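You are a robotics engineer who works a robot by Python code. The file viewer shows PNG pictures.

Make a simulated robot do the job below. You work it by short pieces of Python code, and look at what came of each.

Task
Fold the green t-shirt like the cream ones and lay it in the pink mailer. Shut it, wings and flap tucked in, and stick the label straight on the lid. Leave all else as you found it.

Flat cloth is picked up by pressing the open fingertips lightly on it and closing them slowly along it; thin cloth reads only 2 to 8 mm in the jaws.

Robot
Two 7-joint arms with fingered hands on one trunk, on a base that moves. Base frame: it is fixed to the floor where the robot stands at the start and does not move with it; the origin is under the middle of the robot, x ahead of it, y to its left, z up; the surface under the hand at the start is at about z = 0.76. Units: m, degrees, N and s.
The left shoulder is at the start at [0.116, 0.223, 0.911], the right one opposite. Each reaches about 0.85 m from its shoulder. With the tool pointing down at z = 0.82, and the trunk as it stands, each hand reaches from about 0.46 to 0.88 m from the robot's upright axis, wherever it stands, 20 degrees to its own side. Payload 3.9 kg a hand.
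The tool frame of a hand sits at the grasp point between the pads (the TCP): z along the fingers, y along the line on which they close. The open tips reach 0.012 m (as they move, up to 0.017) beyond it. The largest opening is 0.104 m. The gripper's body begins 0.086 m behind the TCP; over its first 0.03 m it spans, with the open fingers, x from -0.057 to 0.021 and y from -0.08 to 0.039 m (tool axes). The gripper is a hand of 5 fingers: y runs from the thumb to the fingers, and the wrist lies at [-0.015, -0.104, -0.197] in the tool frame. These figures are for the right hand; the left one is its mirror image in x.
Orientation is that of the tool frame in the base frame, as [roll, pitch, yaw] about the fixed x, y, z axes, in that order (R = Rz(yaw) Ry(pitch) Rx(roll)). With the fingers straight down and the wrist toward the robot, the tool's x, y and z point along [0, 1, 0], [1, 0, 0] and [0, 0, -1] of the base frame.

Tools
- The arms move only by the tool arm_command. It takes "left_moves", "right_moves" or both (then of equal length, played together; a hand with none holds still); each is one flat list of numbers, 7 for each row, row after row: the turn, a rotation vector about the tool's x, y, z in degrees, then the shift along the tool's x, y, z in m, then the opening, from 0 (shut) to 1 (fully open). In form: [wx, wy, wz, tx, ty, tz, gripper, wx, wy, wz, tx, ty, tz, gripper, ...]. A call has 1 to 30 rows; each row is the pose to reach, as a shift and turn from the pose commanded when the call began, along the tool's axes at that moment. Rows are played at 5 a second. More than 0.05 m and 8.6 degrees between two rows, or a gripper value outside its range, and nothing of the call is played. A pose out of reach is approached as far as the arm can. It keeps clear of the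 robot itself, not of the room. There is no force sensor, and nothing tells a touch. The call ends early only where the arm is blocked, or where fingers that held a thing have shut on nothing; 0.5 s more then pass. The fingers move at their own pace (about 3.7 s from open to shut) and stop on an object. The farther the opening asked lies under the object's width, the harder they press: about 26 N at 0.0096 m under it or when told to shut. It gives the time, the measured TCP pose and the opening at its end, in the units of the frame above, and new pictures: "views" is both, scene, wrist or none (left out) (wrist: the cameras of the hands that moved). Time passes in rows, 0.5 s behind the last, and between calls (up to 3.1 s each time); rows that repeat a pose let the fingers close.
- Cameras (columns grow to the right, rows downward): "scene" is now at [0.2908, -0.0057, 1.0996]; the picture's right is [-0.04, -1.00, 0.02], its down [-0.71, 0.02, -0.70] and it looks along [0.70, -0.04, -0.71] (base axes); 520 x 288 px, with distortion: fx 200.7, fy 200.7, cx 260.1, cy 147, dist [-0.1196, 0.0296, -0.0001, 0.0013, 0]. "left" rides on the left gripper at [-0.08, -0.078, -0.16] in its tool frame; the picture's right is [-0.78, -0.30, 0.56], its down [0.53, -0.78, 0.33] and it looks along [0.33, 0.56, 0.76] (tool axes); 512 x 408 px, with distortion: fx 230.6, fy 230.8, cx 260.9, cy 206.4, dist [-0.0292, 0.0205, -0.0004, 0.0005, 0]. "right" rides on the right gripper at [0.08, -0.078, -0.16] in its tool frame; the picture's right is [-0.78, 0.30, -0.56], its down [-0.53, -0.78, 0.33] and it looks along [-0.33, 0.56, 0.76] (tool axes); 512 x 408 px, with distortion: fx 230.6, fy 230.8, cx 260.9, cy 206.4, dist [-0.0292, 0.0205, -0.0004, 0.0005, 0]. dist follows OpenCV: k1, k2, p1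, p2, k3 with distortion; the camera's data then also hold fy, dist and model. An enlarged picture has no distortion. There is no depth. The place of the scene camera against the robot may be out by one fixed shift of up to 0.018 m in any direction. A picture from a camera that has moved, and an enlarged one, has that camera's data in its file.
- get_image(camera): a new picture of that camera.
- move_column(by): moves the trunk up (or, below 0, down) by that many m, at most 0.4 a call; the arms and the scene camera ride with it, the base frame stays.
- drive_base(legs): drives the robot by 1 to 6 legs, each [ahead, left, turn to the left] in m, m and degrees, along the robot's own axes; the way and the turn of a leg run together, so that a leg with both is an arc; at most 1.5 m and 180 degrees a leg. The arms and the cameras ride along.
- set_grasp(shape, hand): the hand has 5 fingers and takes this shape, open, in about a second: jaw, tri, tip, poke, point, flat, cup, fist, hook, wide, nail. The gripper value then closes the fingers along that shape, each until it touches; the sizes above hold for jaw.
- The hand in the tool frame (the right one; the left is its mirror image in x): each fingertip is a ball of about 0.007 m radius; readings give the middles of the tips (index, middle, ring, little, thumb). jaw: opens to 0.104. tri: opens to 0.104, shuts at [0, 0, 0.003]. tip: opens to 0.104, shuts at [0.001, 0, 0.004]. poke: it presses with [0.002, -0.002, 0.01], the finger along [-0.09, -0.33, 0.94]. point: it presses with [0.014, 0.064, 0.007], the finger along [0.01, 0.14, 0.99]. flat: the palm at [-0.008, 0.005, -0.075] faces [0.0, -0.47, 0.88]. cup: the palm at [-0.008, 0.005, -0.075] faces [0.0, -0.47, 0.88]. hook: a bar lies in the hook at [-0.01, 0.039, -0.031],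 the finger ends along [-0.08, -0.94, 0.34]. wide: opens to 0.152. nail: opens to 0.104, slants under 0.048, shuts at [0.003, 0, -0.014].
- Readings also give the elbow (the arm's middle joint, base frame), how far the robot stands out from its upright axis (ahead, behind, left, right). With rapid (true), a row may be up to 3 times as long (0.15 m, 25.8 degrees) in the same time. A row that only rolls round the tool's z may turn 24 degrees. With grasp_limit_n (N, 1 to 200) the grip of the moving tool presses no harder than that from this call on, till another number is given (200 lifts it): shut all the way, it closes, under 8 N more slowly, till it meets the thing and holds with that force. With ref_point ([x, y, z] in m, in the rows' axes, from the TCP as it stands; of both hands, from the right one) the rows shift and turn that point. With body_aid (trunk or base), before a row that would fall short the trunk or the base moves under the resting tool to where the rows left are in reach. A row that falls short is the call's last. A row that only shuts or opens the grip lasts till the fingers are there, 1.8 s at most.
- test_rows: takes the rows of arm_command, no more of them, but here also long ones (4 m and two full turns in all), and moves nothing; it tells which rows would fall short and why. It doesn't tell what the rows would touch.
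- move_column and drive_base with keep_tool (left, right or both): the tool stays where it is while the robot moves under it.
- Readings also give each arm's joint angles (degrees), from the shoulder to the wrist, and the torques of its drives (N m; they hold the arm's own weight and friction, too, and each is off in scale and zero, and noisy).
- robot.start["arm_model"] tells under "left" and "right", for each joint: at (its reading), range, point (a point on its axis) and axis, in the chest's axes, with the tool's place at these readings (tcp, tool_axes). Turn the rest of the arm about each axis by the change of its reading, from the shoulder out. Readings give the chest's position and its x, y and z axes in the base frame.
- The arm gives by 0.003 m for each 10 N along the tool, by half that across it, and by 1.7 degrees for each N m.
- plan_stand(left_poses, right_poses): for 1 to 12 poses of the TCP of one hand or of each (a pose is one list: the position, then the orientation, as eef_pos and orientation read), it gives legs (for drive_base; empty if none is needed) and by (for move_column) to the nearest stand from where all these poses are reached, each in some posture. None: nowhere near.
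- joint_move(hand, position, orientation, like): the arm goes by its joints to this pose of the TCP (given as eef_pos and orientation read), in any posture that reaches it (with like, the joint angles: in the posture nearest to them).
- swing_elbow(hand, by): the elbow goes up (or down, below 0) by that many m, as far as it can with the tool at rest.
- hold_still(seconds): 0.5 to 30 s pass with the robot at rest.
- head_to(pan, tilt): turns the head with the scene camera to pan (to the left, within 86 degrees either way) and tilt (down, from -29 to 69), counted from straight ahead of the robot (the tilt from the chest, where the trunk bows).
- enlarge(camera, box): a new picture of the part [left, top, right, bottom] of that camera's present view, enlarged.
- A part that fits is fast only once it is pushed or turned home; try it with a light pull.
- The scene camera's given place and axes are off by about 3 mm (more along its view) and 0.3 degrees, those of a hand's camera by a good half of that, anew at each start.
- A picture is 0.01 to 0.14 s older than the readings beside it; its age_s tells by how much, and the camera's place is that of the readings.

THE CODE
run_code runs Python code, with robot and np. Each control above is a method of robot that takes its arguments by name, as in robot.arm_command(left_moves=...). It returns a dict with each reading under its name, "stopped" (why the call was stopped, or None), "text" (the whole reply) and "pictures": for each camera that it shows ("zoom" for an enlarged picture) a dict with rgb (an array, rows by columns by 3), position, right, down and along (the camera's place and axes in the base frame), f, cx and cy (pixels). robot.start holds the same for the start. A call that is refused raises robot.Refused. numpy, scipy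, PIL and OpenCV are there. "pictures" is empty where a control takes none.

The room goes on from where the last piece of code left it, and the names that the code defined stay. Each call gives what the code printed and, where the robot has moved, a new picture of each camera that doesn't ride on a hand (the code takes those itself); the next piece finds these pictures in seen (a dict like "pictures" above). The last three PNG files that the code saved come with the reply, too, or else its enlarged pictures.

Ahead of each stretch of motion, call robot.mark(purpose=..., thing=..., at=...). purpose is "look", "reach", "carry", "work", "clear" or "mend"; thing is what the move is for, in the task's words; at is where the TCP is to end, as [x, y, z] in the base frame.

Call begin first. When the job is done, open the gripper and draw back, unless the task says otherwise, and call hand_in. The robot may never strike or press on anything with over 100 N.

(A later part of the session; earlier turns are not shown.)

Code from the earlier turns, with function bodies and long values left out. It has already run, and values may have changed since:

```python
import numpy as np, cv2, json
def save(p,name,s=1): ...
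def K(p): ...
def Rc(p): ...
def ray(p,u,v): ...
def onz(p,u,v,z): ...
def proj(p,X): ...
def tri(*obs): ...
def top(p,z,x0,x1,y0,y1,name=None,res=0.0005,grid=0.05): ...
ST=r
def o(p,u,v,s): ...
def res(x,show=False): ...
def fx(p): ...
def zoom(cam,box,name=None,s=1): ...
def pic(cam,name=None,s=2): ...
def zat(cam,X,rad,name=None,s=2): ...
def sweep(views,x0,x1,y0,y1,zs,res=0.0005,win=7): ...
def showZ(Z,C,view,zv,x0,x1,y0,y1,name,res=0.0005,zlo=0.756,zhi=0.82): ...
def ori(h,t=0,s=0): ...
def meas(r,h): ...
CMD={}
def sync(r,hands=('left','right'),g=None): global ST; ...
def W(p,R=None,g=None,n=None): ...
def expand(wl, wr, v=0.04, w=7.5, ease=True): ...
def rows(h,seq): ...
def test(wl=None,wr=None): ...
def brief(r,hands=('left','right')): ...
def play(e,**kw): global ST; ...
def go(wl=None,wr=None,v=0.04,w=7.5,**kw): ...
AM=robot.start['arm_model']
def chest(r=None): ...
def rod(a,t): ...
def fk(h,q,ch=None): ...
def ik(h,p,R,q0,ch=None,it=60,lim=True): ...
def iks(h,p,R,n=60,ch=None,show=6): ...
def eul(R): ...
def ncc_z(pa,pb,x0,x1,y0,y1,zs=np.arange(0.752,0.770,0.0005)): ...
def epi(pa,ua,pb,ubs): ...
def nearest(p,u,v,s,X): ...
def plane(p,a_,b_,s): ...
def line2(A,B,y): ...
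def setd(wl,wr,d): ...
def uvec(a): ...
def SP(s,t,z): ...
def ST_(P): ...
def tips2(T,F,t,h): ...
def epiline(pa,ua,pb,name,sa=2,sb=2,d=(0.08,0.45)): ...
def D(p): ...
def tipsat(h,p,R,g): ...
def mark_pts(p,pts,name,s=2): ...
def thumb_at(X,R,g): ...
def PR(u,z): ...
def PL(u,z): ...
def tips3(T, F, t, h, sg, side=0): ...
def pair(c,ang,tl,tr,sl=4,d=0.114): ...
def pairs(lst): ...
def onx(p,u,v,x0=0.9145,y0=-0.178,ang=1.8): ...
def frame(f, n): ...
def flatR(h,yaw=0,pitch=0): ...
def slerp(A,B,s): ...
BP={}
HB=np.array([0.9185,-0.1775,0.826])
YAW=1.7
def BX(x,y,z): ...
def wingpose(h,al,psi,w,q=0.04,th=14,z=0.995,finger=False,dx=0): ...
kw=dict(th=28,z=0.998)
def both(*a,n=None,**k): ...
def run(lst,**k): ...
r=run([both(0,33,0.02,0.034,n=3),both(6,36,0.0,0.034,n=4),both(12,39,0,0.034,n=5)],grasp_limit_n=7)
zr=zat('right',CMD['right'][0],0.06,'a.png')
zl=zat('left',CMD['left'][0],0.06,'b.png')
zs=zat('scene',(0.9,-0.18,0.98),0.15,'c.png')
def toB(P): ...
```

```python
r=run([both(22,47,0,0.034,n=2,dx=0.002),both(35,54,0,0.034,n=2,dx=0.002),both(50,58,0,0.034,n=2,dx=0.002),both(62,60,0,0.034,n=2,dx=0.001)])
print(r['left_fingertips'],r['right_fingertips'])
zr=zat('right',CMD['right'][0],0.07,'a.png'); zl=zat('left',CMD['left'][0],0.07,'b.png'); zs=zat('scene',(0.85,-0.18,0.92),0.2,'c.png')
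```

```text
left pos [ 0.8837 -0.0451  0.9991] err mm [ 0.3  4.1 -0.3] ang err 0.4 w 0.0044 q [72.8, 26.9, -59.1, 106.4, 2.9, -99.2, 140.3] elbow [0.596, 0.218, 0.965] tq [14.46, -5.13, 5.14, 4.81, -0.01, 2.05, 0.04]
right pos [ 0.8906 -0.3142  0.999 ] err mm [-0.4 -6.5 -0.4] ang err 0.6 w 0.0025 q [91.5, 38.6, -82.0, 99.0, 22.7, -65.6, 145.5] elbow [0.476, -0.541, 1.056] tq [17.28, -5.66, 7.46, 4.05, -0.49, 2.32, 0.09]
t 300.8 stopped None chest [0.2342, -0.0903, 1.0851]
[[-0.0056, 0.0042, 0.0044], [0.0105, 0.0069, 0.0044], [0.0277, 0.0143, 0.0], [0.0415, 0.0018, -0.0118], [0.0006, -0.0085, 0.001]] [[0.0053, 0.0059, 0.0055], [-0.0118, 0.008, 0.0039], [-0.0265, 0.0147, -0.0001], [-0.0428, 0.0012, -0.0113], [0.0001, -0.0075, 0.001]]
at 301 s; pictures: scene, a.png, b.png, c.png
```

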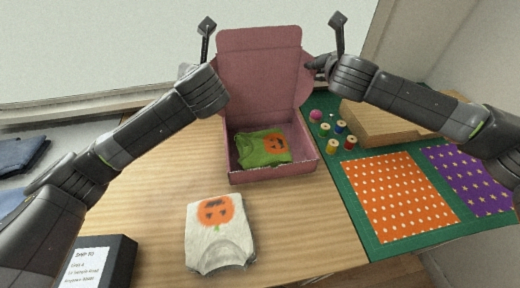

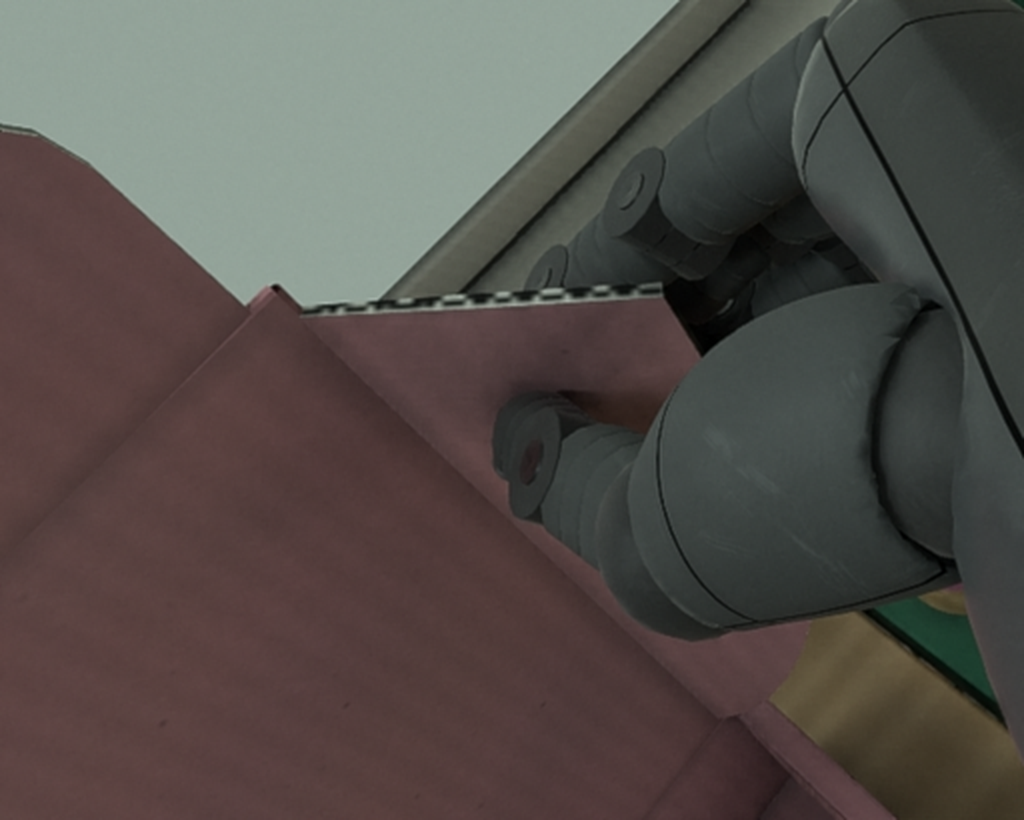

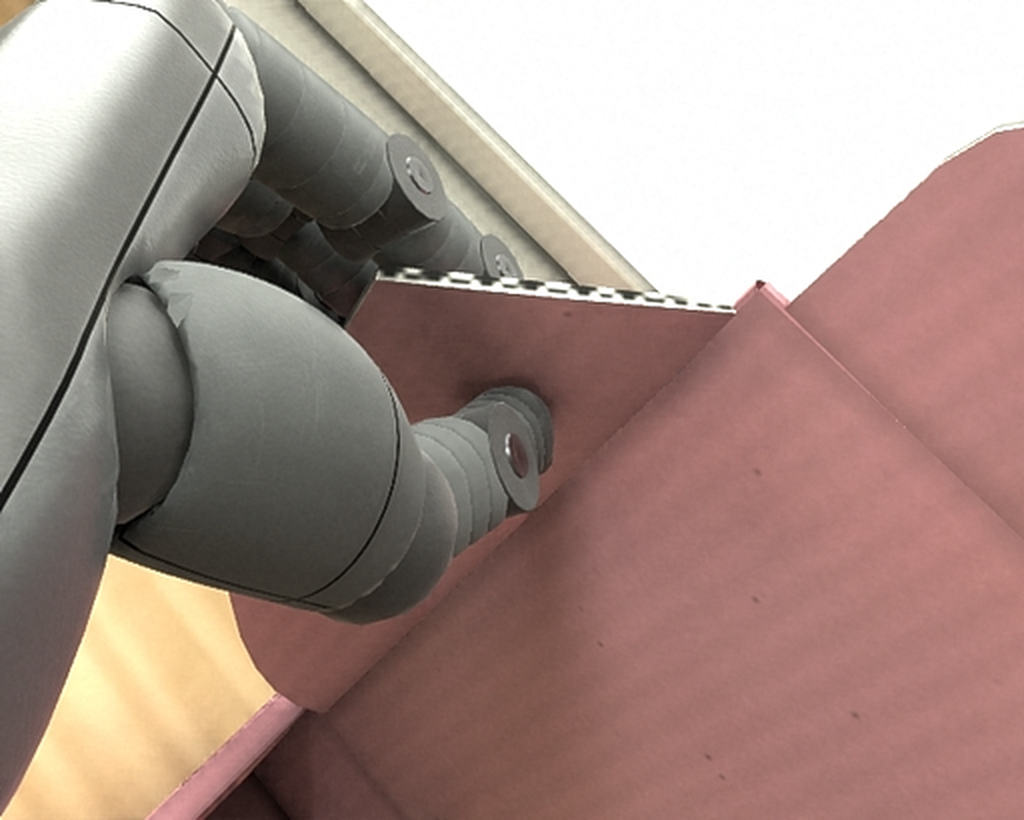

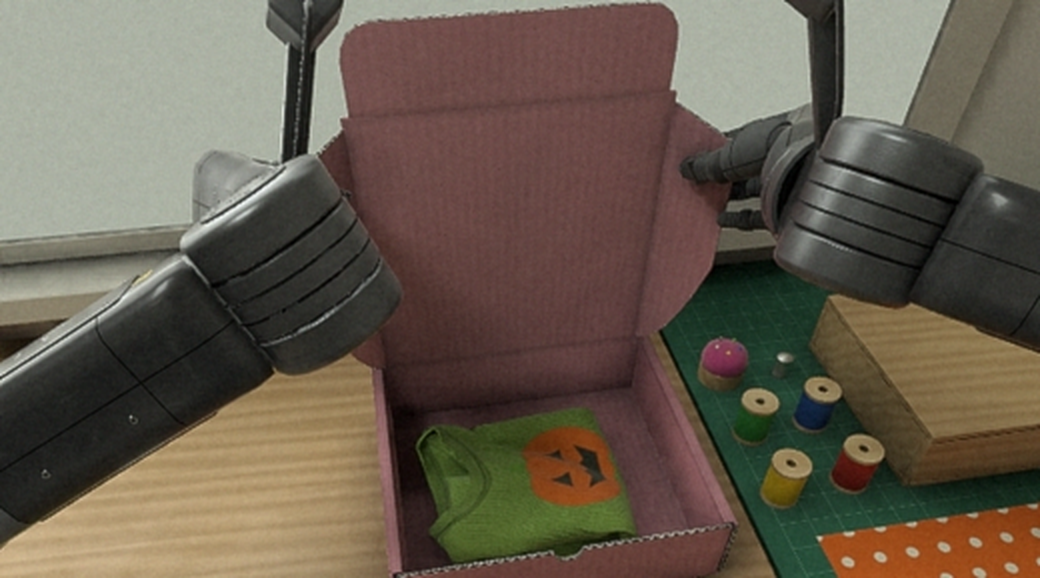

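```python
for k,v in {'wing R top':(o(zs,729,138,2),o(zr,663,292,2)),'lid TR':(o(zs,676,91,2),o(zr,275,293,2)),'wing L top':(o(zs,317,156,2),o(zl,379,278,2)),'lid TL':(o(zs,342,119,2),o(zl,760,290,2)),'hinge R':(o(zs,645,336,2),o(zr,738,715,2)),'hinge L':(o(zs,381,367,2),o(zl,312,712,2))}.items():
    P,e=tri(*v); print(k,toB(P),e)
print('FR top',toB(onz(*o(zs,736,523,2),0.828)),'FL top',toB(onz(*o(zs,391,573,2),0.828)))
print('before FR',toB([0.699,-0.3117,0.828]),'FL',toB([0.6918,-0.0612,0.828]))
z1=zat('right',BX(-0.02,-0.115,0.835),0.04,'a.png'); z2=zat('left',BX(-0.02,0.115,0.835),0.04,'b.png')
```

```text
wing R top [-0.0617 -0.1481  0.2045] [0.0049, 0.0049]
lid TR [-0.0264 -0.115   0.2236] [0.0012, 0.0012]
wing L top [-0.0907  0.1331  0.2349] [0.0096, 0.0096]
lid TL [-0.0172  0.1124  0.2185] [0.0023, 0.0023]
hinge R [-0.0245 -0.1203  0.0148] [0.0016, 0.0016]
hinge L [-0.0144  0.1148  0.0041] [0.0013, 0.0013]
FR top [-0.23  -0.132  0.002] FL top [-0.2299  0.1195  0.002 ]
before FR [-0.2234 -0.1276  0.002 ] FL [-0.2232  0.123   0.002 ]
at 301 s; pictures: a.png, b.png
```

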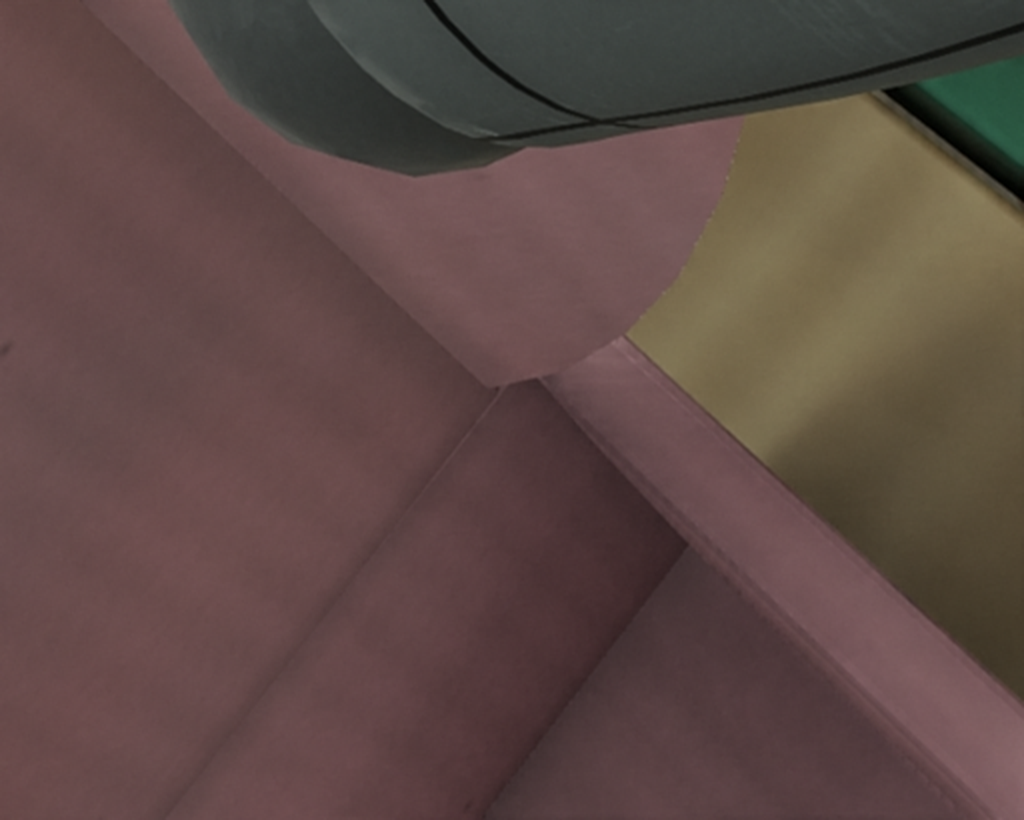

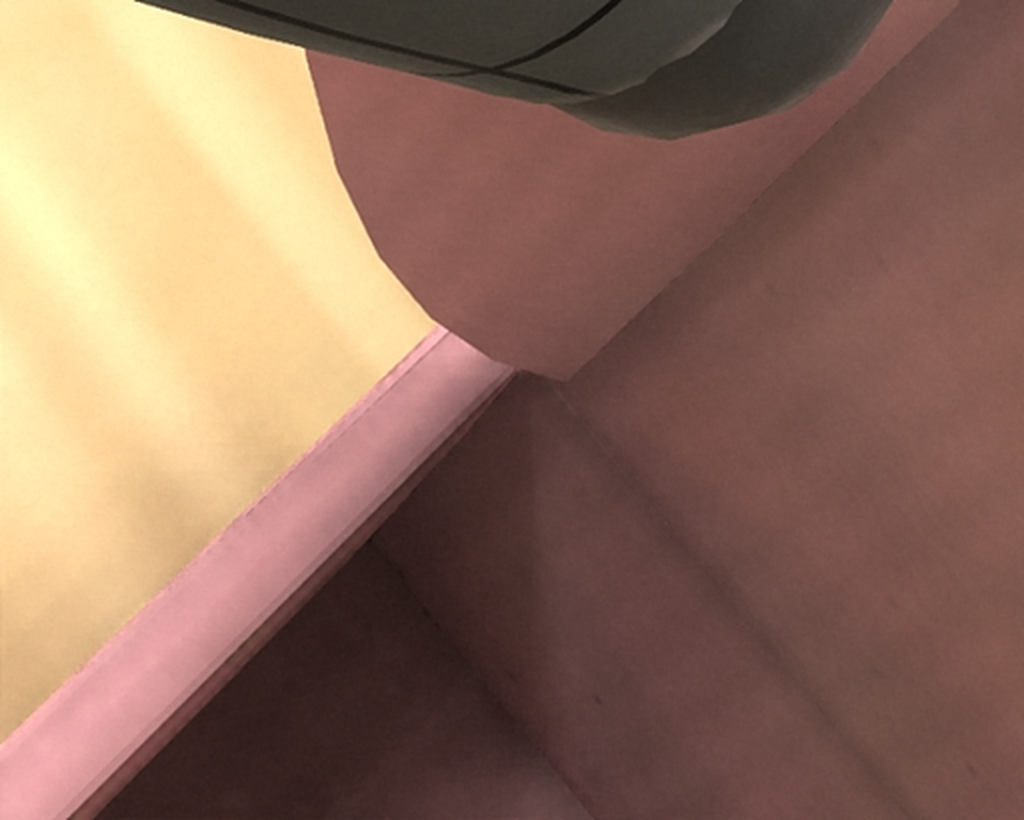

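```python
HB=BX(-0.0065,-0.003,0.826)
robot.mark(purpose='work',thing='fold the wings in',at=list(wingpose('right',120,60,0.03,0.038,finger=True,**kw)[0]))
for s in [(50,60,0.014,0.038),(70,60,0.024,0.038)]: print(wingpose('right',*s,finger=True,dx=-0.009,**kw)[0],wingpose('left',*s,finger=True,dx=-0.009,**kw)[0])
print(CMD['right'][0],CMD['left'][0])
r=run([both(52,60,0.014,0.038,n=3,finger=True,dx=-0.007),both(75,60,0.024,0.038,n=3,finger=True,dx=-0.005)])
zr=zat('right',CMD['right'][0],0.07,'a.png'); zl=zat('left',CMD['left'][0],0.07,'b.png'); zs=zat('scene',(0.85,-0.18,0.92),0.2,'c.png')
```

```text
[ 0.8741 -0.314   0.9994] [ 0.8663 -0.0499  0.9994]
[ 0.862  -0.3001  0.9994] [ 0.855  -0.0645  0.9994]
[ 0.891  -0.3077  0.9994] [ 0.8834 -0.0492  0.9994]
left pos [ 0.8574 -0.0679  0.9995] err mm [-0.  -0.6  0.1] ang err 0.1 w 0.0255 q [72.9, 24.3, -60.7, 109.6, 1.8, -104.2, 141.8] elbow [0.599, 0.203, 0.963] tq [13.67, -0.86, 6.2, 3.54, -0.79, 0.98, 0.04]
right pos [ 0.864  -0.2989  0.9995] err mm [-0.2 -1.8  0.1] ang err 0.1 w 0.0244 q [91.6, 39.8, -82.6, 105.5, 22.1, -69.7, 148.1] elbow [0.472, -0.546, 1.057] tq [16.97, -0.8, 7.47, 1.41, -0.93, 1.07, 0.01]
t 302.6 stopped None chest [0.234, -0.0904, 1.0856]
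at 303 s; pictures: scene, a.png, b.png, c.png
```

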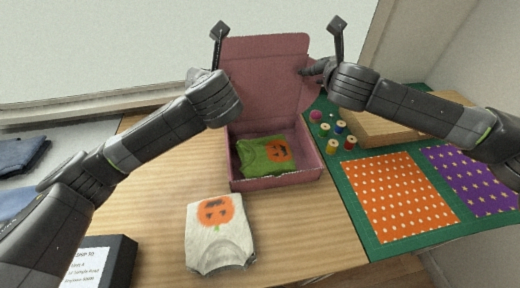

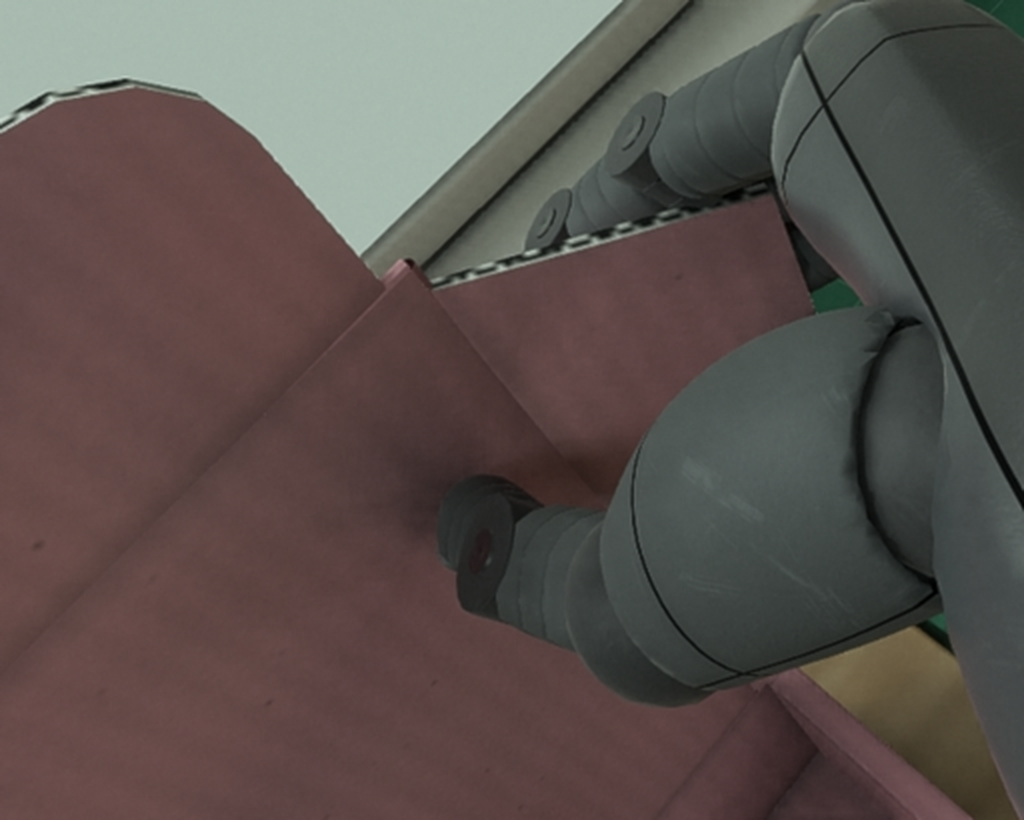

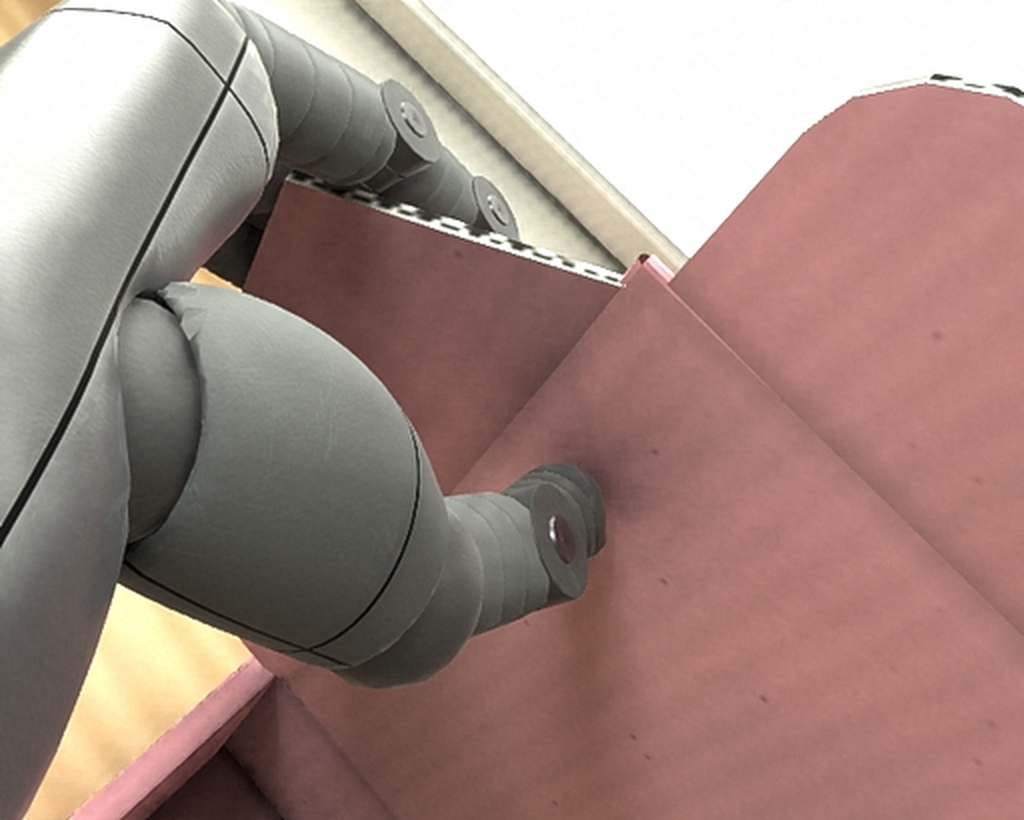

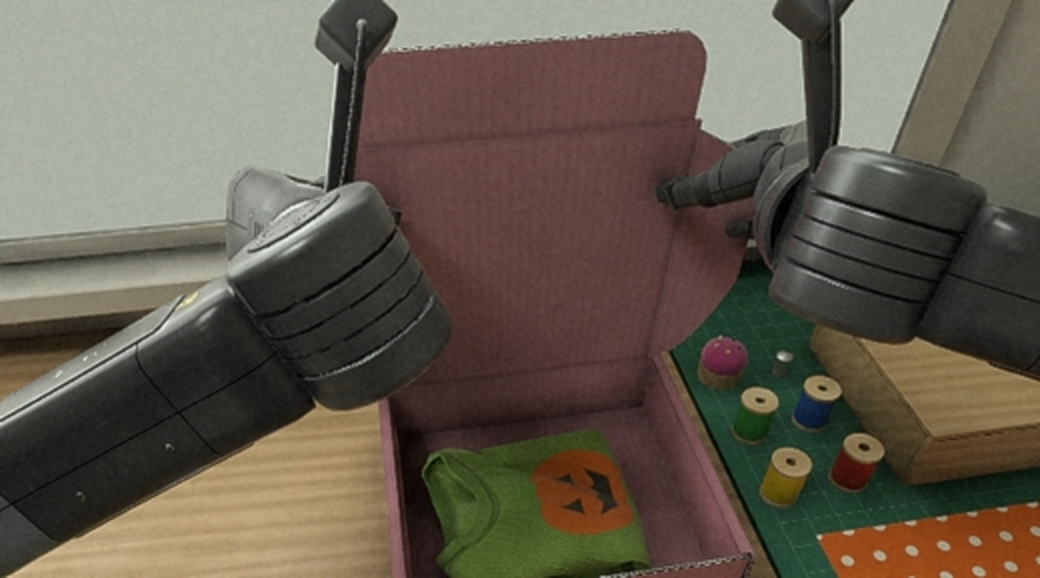

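```python
s1=pic('scene'); z1=zat('scene',(0.78,-0.19,0.80),0.13,'a.png')
FRt=onz(*o(zs,752,554,2),0.828); print('FR top',FRt,toB(FRt))
print('lid TR',[toB(tri(o(zs,700,119,2),o(zr,407,268,2))[0])],tri(o(zs,700,119,2),o(zr,407,268,2))[1])
print(r['left_fingertips'],r['right_fingertips'])
zR=pic('right','b.png'); zL=pic('left','c.png')
```

```text
FR top [ 0.6632 -0.3182  0.828 ] [-0.2528 -0.13    0.002 ]
lid TR [array([-0.0633, -0.1146,  0.2233])] [0.0011, 0.0011]
[[-0.006, 0.019, 0.0044], [0.0116, 0.0187, 0.0045], [0.0273, 0.0284, -0.0002], [0.0428, 0.0206, -0.0118], [-0.0005, -0.0192, 0.0027]] [[0.0057, 0.0191, 0.0039], [-0.0116, 0.02, 0.0035], [-0.0269, 0.0291, -0.0001], [-0.043, 0.0202, -0.012], [0.0004, -0.0196, 0.0024]]
at 303 s; pictures: a.png, b.png, c.png
```

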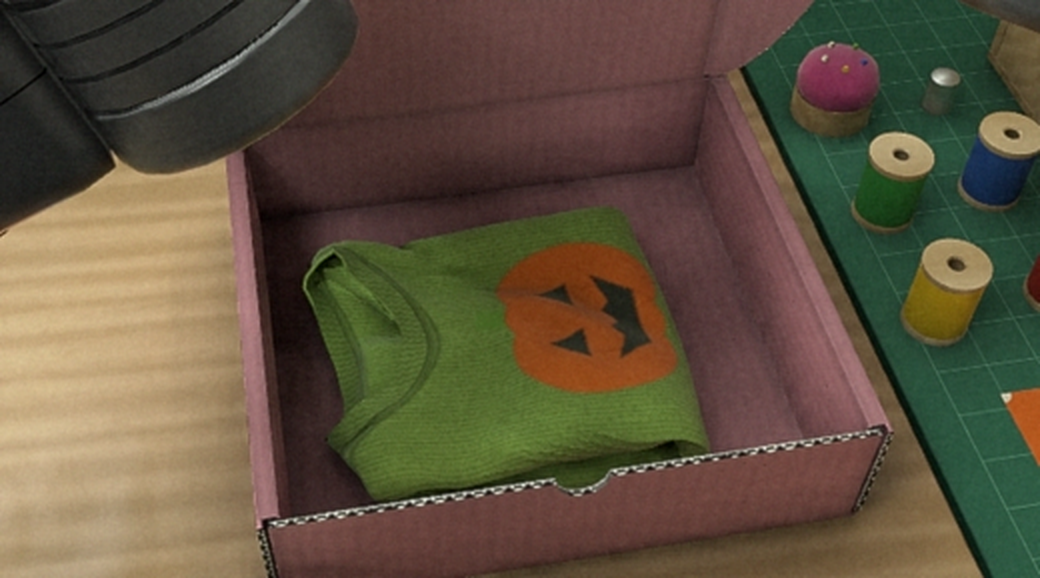

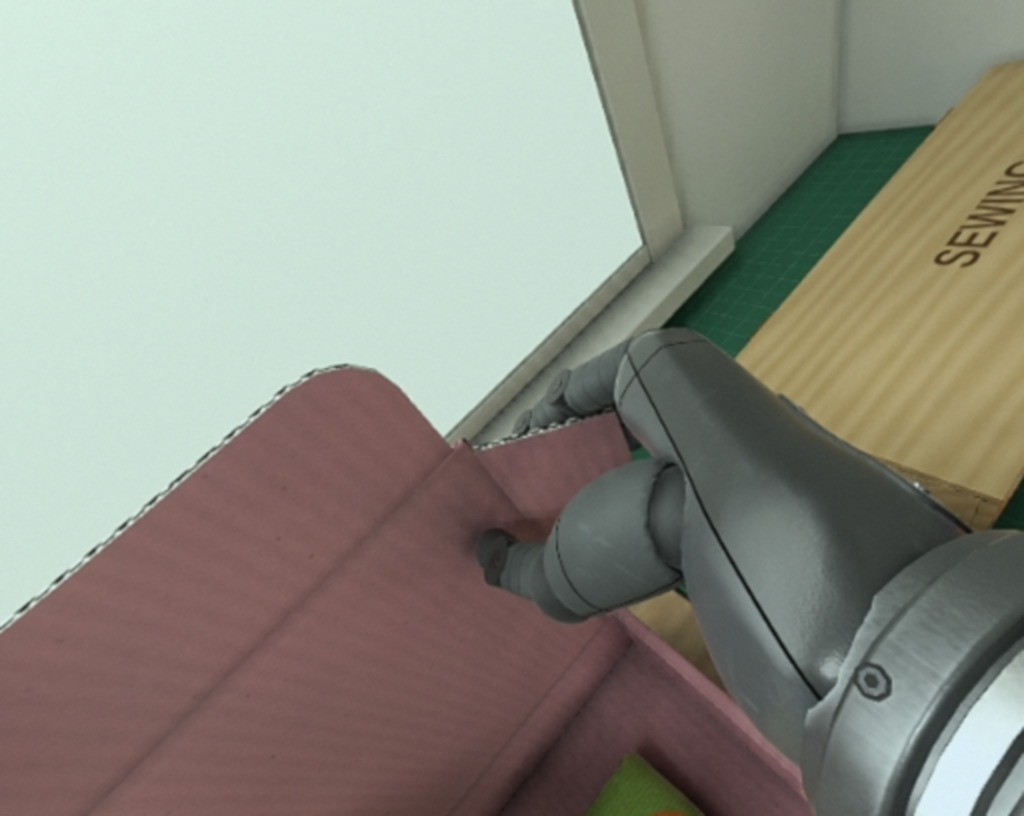

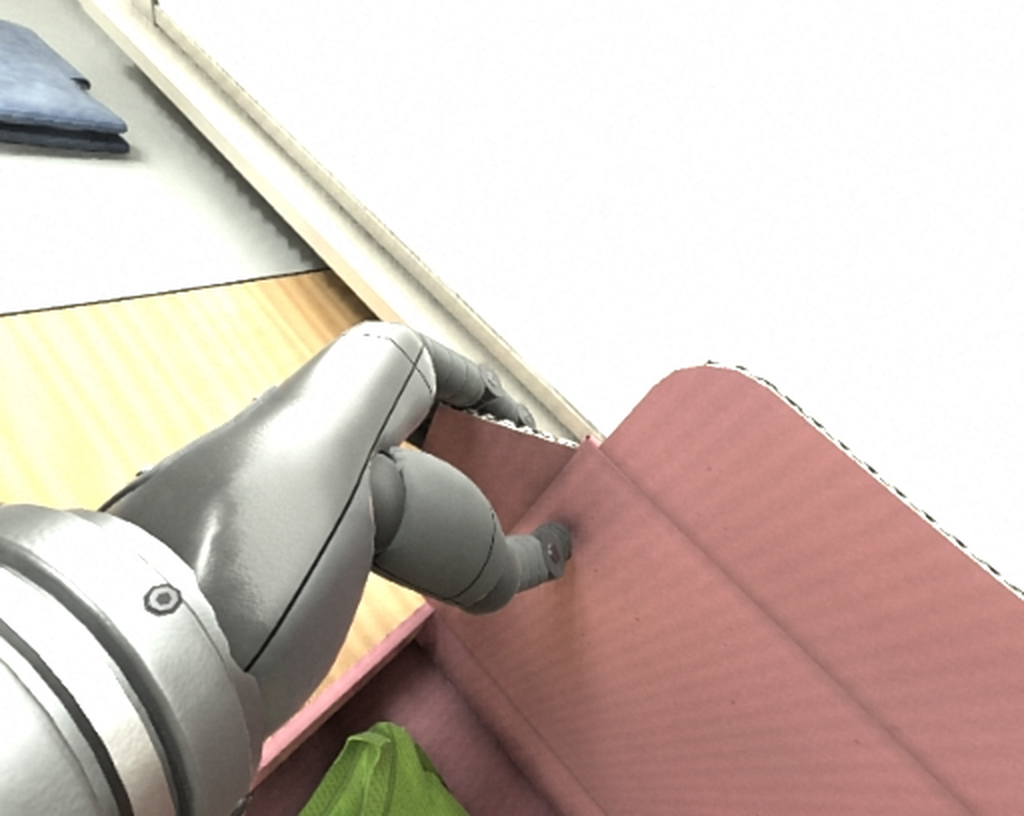

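```python
import inspect
print(HB, YAW)
ps=pic('scene','a.png',2); pl=pic('left','b.png',2); pr=pic('right','c.png',2)
```

```text
[ 0.9121 -0.1807  0.826 ] 1.7
at 303 s; pictures: a.png, b.png, c.png
```

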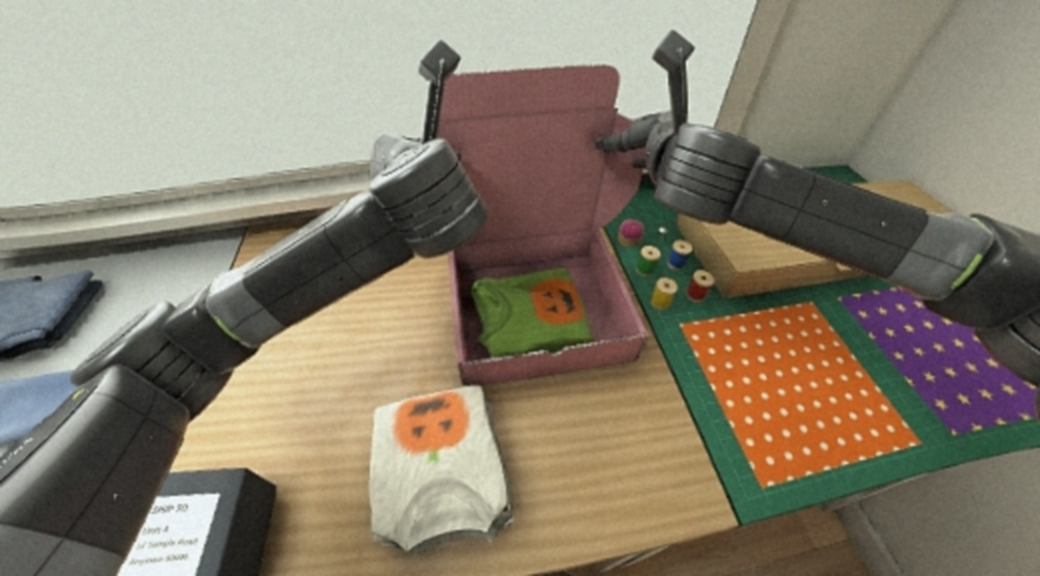

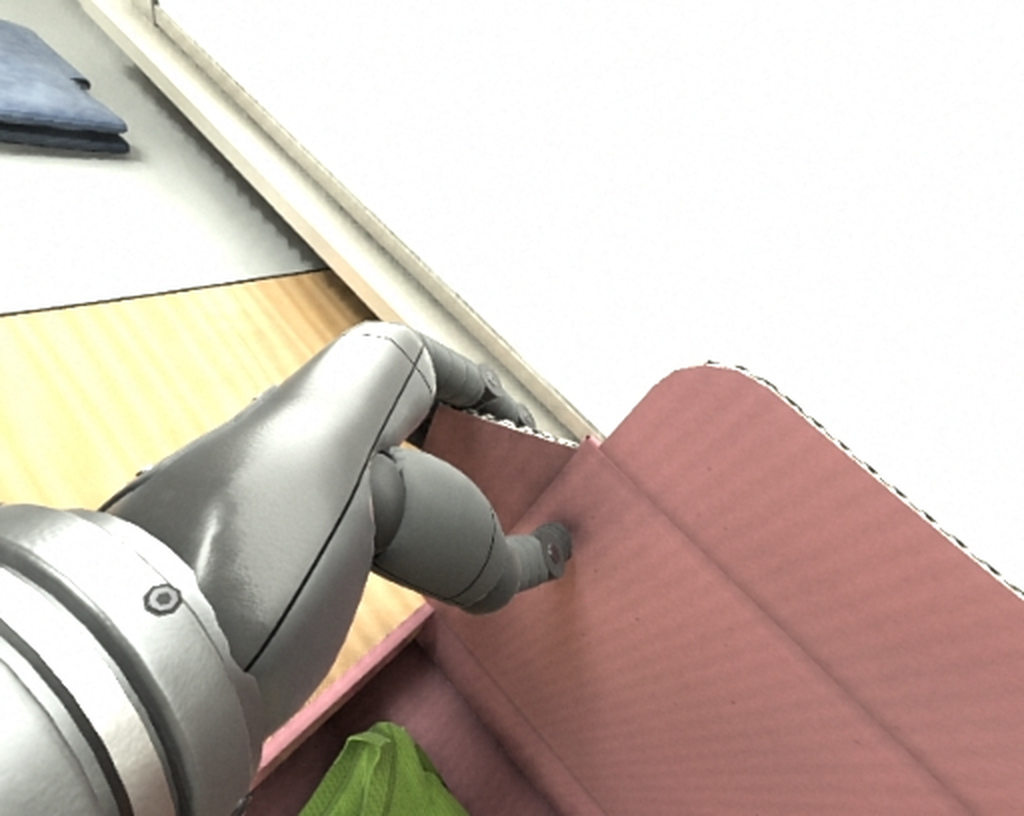

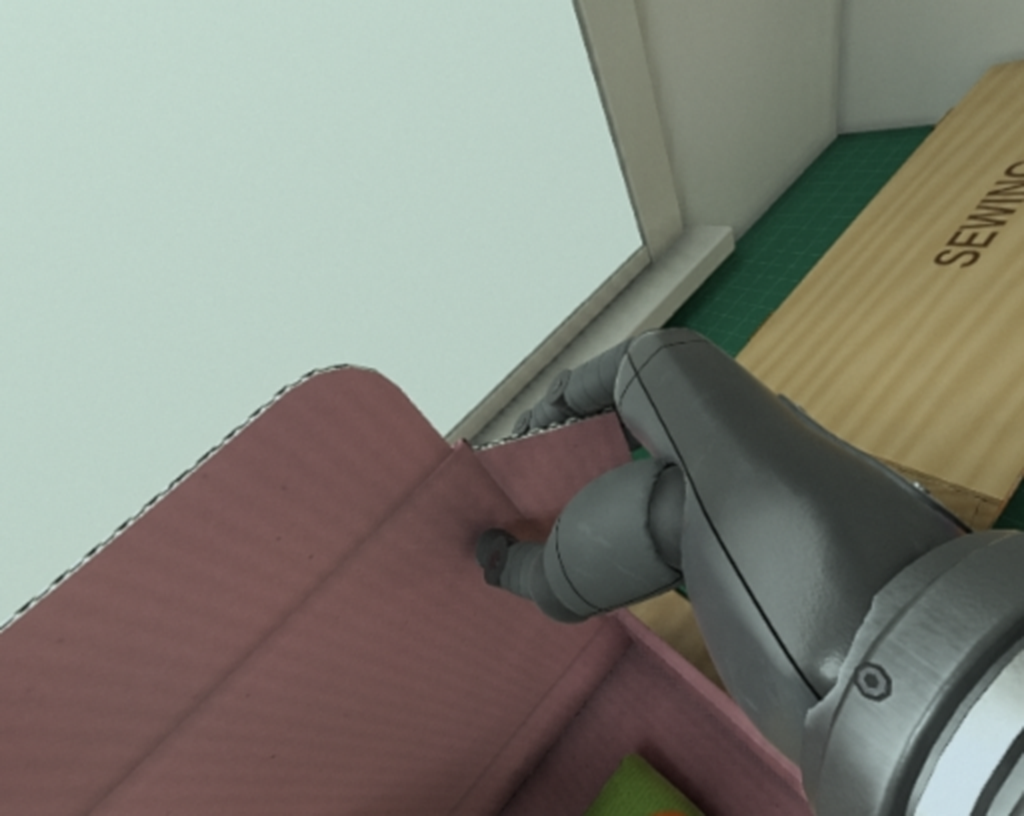

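```python
HB=np.array([0.883,-0.184,0.826])
def flatpose(h,tip,yaw,pitch):
    # tip: point on the pad surface at the middle fingertip
    R=flatR(h,yaw,pitch); sx=1 if h=='right' else -1
    loc=np.array([-0.011*sx,0,0])+0.0845*np.array([0,0.882,0.471])-0.060*np.array([0,-0.471,0.882])
    return np.array(tip)-R@loc,R
for h,sg in (('left',1),('right',-1)):
    print(h,[toB(t) for t in tipsat(h,*CMD[h])])
    P,R=flatpose(h,BX(-0.012,sg*0.235,0.98),12,20)
    print(' pre',P.round(3),[toB(t) for t in tipsat(h,P,R,0.6)], 'wrist',(P+R@np.array([0.015*sg,-0.104,-0.197])).round(3))
print([k for k in ST.keys()])
```

```text
left [array([-0.0071,  0.1306,  0.1768]), array([-0.014 ,  0.1346,  0.1618]), array([-0.024 ,  0.1404,  0.1487]), array([-0.0301,  0.1   ,  0.1725])]
 pre [0.779 0.005 1.019] [array([-0.0607,  0.1987,  0.1867]), array([-0.0664,  0.1999,  0.1707]), array([-0.073 ,  0.2049,  0.1554]), array([-0.1326,  0.1789,  0.2044])] wrist [0.625 0.159 1.068]
right [array([-0.0071, -0.1258,  0.1768]), array([-0.014 , -0.1297,  0.1618]), array([-0.024 , -0.1355,  0.1487]), array([-0.0301, -0.0951,  0.1725])]
 pre [ 0.79  -0.379  1.019] [array([-0.0608, -0.1989,  0.1867]), array([-0.0665, -0.2001,  0.1707]), array([-0.0732, -0.2052,  0.1554]), array([-0.1328, -0.1793,  0.2044])] wrist [ 0.647 -0.543  1.068]
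['stopped', 'text', 'time_s', 'left_eef_pos', 'left_orientation', 'left_grip_width', 'left_shape', 'left_fingertips', 'left_joint angles', 'left_joint torques', 'left_elbow', 'right_eef_pos', 'right_orientation', 'right_grip_width', 'right_shape', 'right_fingertips', 'right_joint angles', 'right_joint torques', 'right_elbow', "left joints allow a turn about the tool's z of", "right joints allow a turn about the tool's z of", 'trunk travel left (down, up)', 'robot x, y, heading', 'stands out', 'chest position', 'chest axes', 'head pan, tilt', 'pictures']
at 303 s; pictures: none, as the robot has not moved
```

```python
def bythumb(h,x,y,z,psi,w,th=28):
    sg=1 if h=='right' else -1; R=ori(YAW-sg*psi,0,sg*(90-th)); g=w/0.104
    return thumb_at(BX(x,-sg*y,z),R,g),R,g
rel={}
for h,sg in (('left',1),('right',-1)):
    P,R=flatpose(h,BX(-0.012,sg*0.235,0.98),12,20)
    rel[h]=[W(*bythumb(h,-0.045,0.100,1.0,54,0.048),5),W(*bythumb(h,-0.080,0.145,1.01,38,0.068),4),W(P,R,0.8,4)]
def simpath(e):
    for h in e:
        q=np.array(ST[h+'_joint angles'],float); out=[]
        for p,R,g in e[h]:
            q,err=ik(h,p,R,q); pts=fk(h,q)[2]; out.append((q.round(0),pts[3].round(3),round(err,4)))
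        for x in out[::max(1,len(out)//5)]+[out[-1]]: print(h,*x)
sq={h:rel[h]+[W(*flatpose(h,BX(-0.035,sg*0.15,0.98),15,20)),W(*flatpose(h,BX(-0.055,sg*0.095,0.98),18,20))] for h,sg in (('left',1),('right',-1))}
simpath(expand(sq['left'],sq['right']))
print(np.array(AM['left']['range']).T); print(np.array(AM['right']['range']).T)
test(sq['left'],sq['right'])
```

```text
left [  73.   25.  -60.  110.    2. -103.  141.] [0.598 0.208 0.962] 0.0001
left [ 72.  28. -59. 113.   5. -99. 140.] [0.592 0.225 0.961] 0.0001
left [ 69.  38. -55. 119.  13. -89. 135.] [0.569 0.278 0.965] 0.0
left [ 65.  51. -48. 124.  26. -72. 132.] [0.526 0.341 0.974] 0.0
left [ 56.  62. -41. 126.  41. -49. 134.] [0.475 0.388 0.982] 0.0
left [ 55.  56. -42. 128.  40. -49. 136.] [0.492 0.366 0.962] 0.0
left [ 59.  43. -47. 129.  32. -58. 139.] [0.534 0.307 0.935] 0.0
left [ 59.  43. -47. 129.  32. -58. 139.] [0.534 0.307 0.935] 0.0
right [ 91.  41. -83. 105.  23. -67. 147.] [ 0.469 -0.549  1.056] 0.0002
right [ 91.  44. -82. 106.  25. -62. 144.] [ 0.455 -0.562  1.058] 0.0002
right [ 93.  52. -83. 105.  34. -47. 133.] [ 0.42  -0.589  1.065] 0.0
right [ 98.  60. -89. 101.  61. -27. 110.] [ 0.381 -0.612  1.082] 0.0001
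right [ 93.  64. -85.  95. 118. -24.  62.] [ 0.358 -0.622  1.07 ] 0.0001
right [ 91.  64. -84. 101. 122. -23.  62.] [ 0.358 -0.621  1.066] 0.0
right [101.  61. -96. 111. 106. -15.  82.] [ 0.375 -0.614  1.089] 0.0001
right [101.  61. -96. 111. 106. -15.  82.] [ 0.375 -0.614  1.089] 0.0001
[[ -66.  -23. -147.    2. -164. -115. -172.]
 [ 170.  147.  147.  144.  164.  115.  172.]]
[[ -66.  -23. -147.    2. -164. -115. -172.]
 [ 170.  147.  147.  144.  164.  115.  172.]]
every row is in reach
left fingertips at the last pose, as now bent (base frame): [[0.756, -0.128, 1.018], [0.75, -0.126, 1.001], [0.753, -0.119, 0.985], [0.739, -0.107, 0.975], [0.718, -0.135, 1.025]]
right fingertips at the last pose, as now bent (base frame): [[0.759, -0.249, 1.019], [0.755, -0.251, 1.002], [0.757, -0.258, 0.985], [0.743, -0.271, 0.974], [0.72, -0.244, 1.025]]
at 303 s; pictures: scene
```

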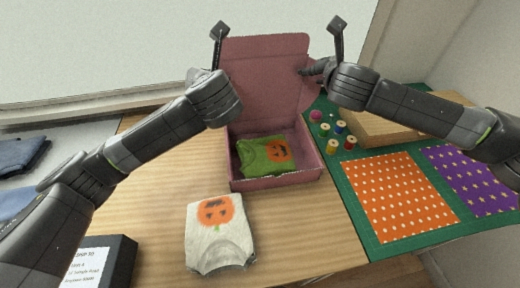

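```python
for h,sg in (('left',1),('right',-1)):
    P,R=flatpose(h,BX(-0.012,sg*0.235,0.98),12,23); rel[h][2]=W(P,R,0.8,4)
robot.mark(purpose='reach',thing='wings of the pink mailer',at=rel['right'][2][0].tolist())
r=go(rel['left'],rel['right'],grasp_limit_n=200)
ps=pic('scene','a.png',2); pl=pic('left','b.png',2); pr=pic('right','c.png',2)
```

```text
left pos [0.7817 0.0037 1.0234] err mm [ 0.6 -0.8  0.3] ang err 0.4 w 0.0835 q [55.8, 64.8, -40.0, 124.9, 51.8, -45.3, 131.3] elbow [0.466, 0.396, 0.992] tq [9.5, 5.13, 6.96, 1.97, -0.51, 0.91, -0.12]
right pos [ 0.7917 -0.3791  1.0229] err mm [-0.6 -0.6 -0.2] ang err 0.3 w 0.0835 q [88.8, 63.7, -77.8, 91.4, 125.9, -33.2, 57.3] elbow [0.358, -0.621, 1.06] tq [14.02, 1.54, 7.98, 0.07, 0.29, 0.85, 0.03]
t 306.0 stopped None chest [0.2331, -0.09, 1.085]
at 307 s; pictures: scene, a.png, b.png, c.png
```

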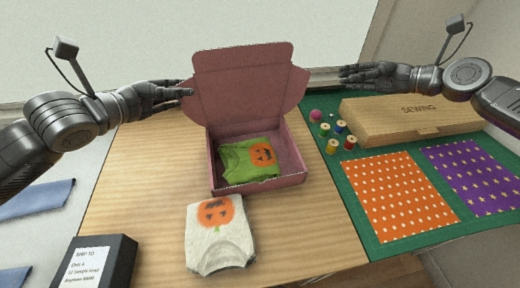

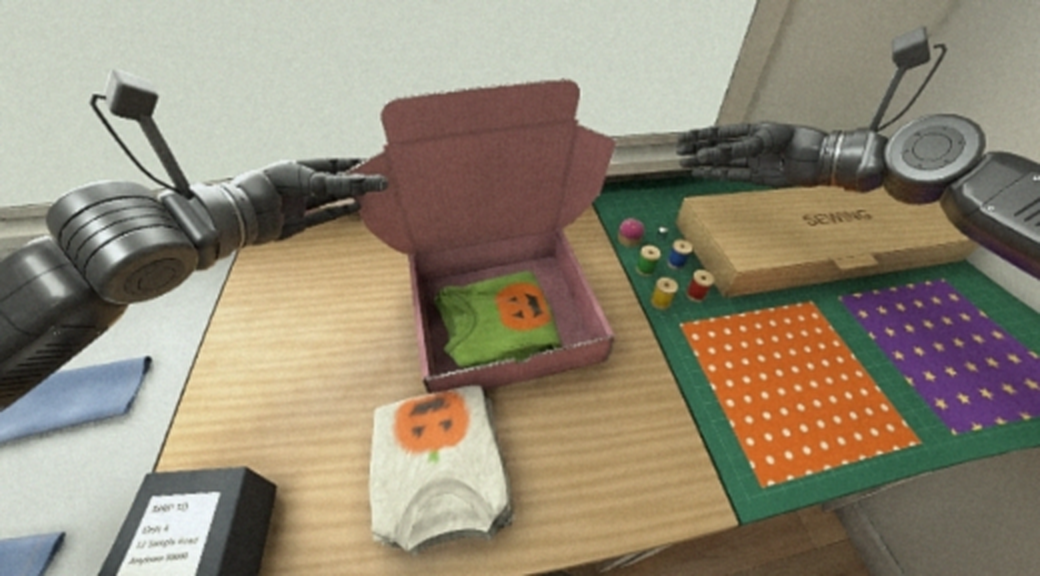

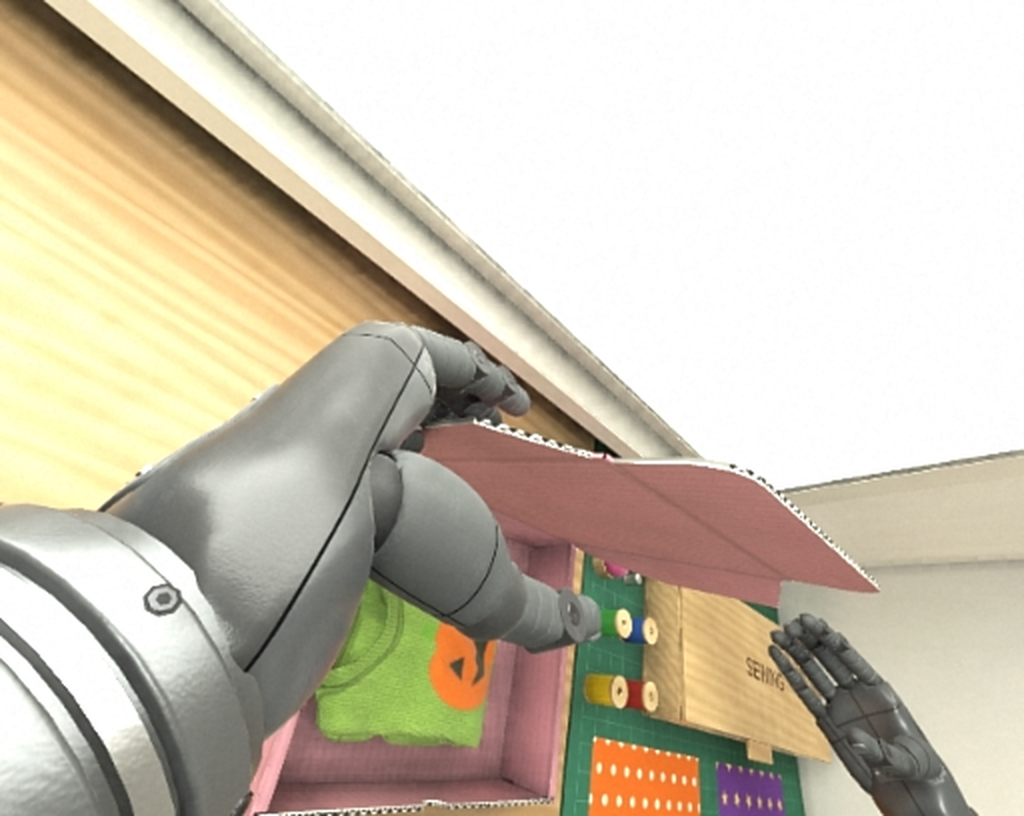

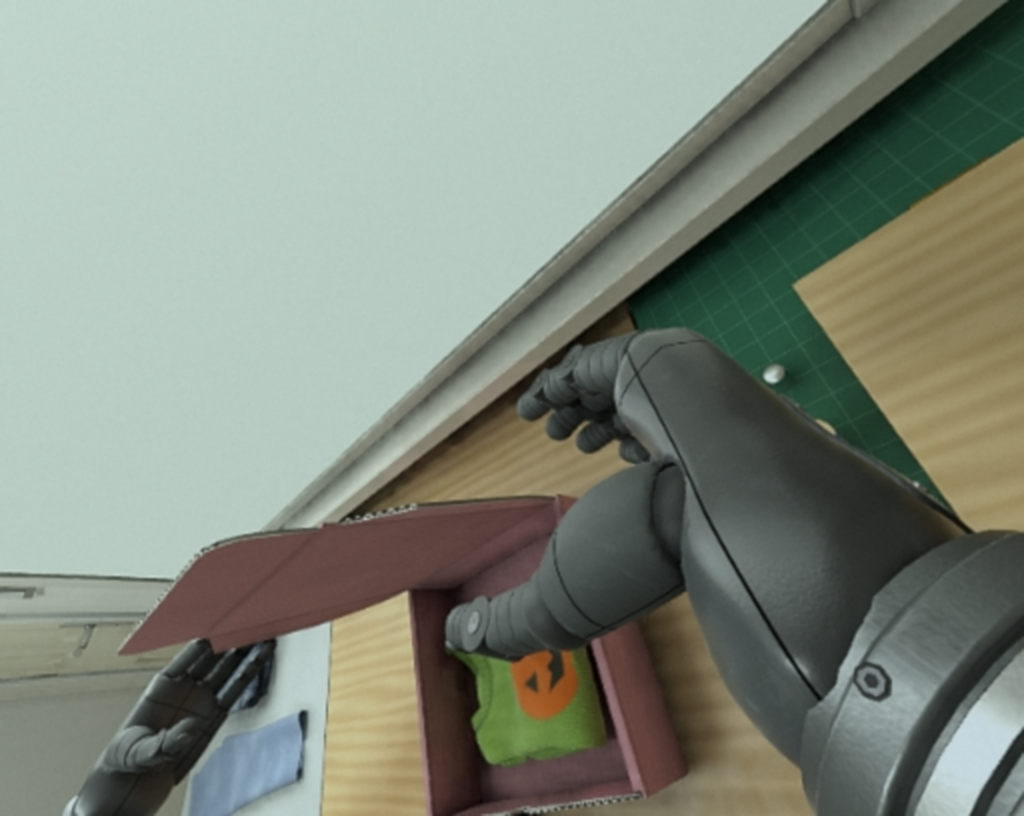

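```python
zs=zoom('scene',[130,30,330,141],'a.png',2); zr=zoom('right',[30,270,200,405],'b.png',2); zl=zoom('left',[180,150,330,270],'c.png',2)
print(ST['left_fingertips'],ST['right_fingertips'])
```

```text
[[-0.0057, 0.0479, 0.0038], [0.0115, 0.0489, 0.0041], [0.0273, 0.0581, 0.0001], [0.0438, 0.0523, -0.0158], [-0.0002, -0.0497, 0.0026]] [[0.0067, 0.0481, 0.0039], [-0.0111, 0.0482, 0.0036], [-0.0278, 0.0495, -0.0001], [-0.0422, 0.0484, -0.0138], [0.0003, -0.0506, 0.0031]]
at 307 s; pictures: a.png, b.png, c.png
```

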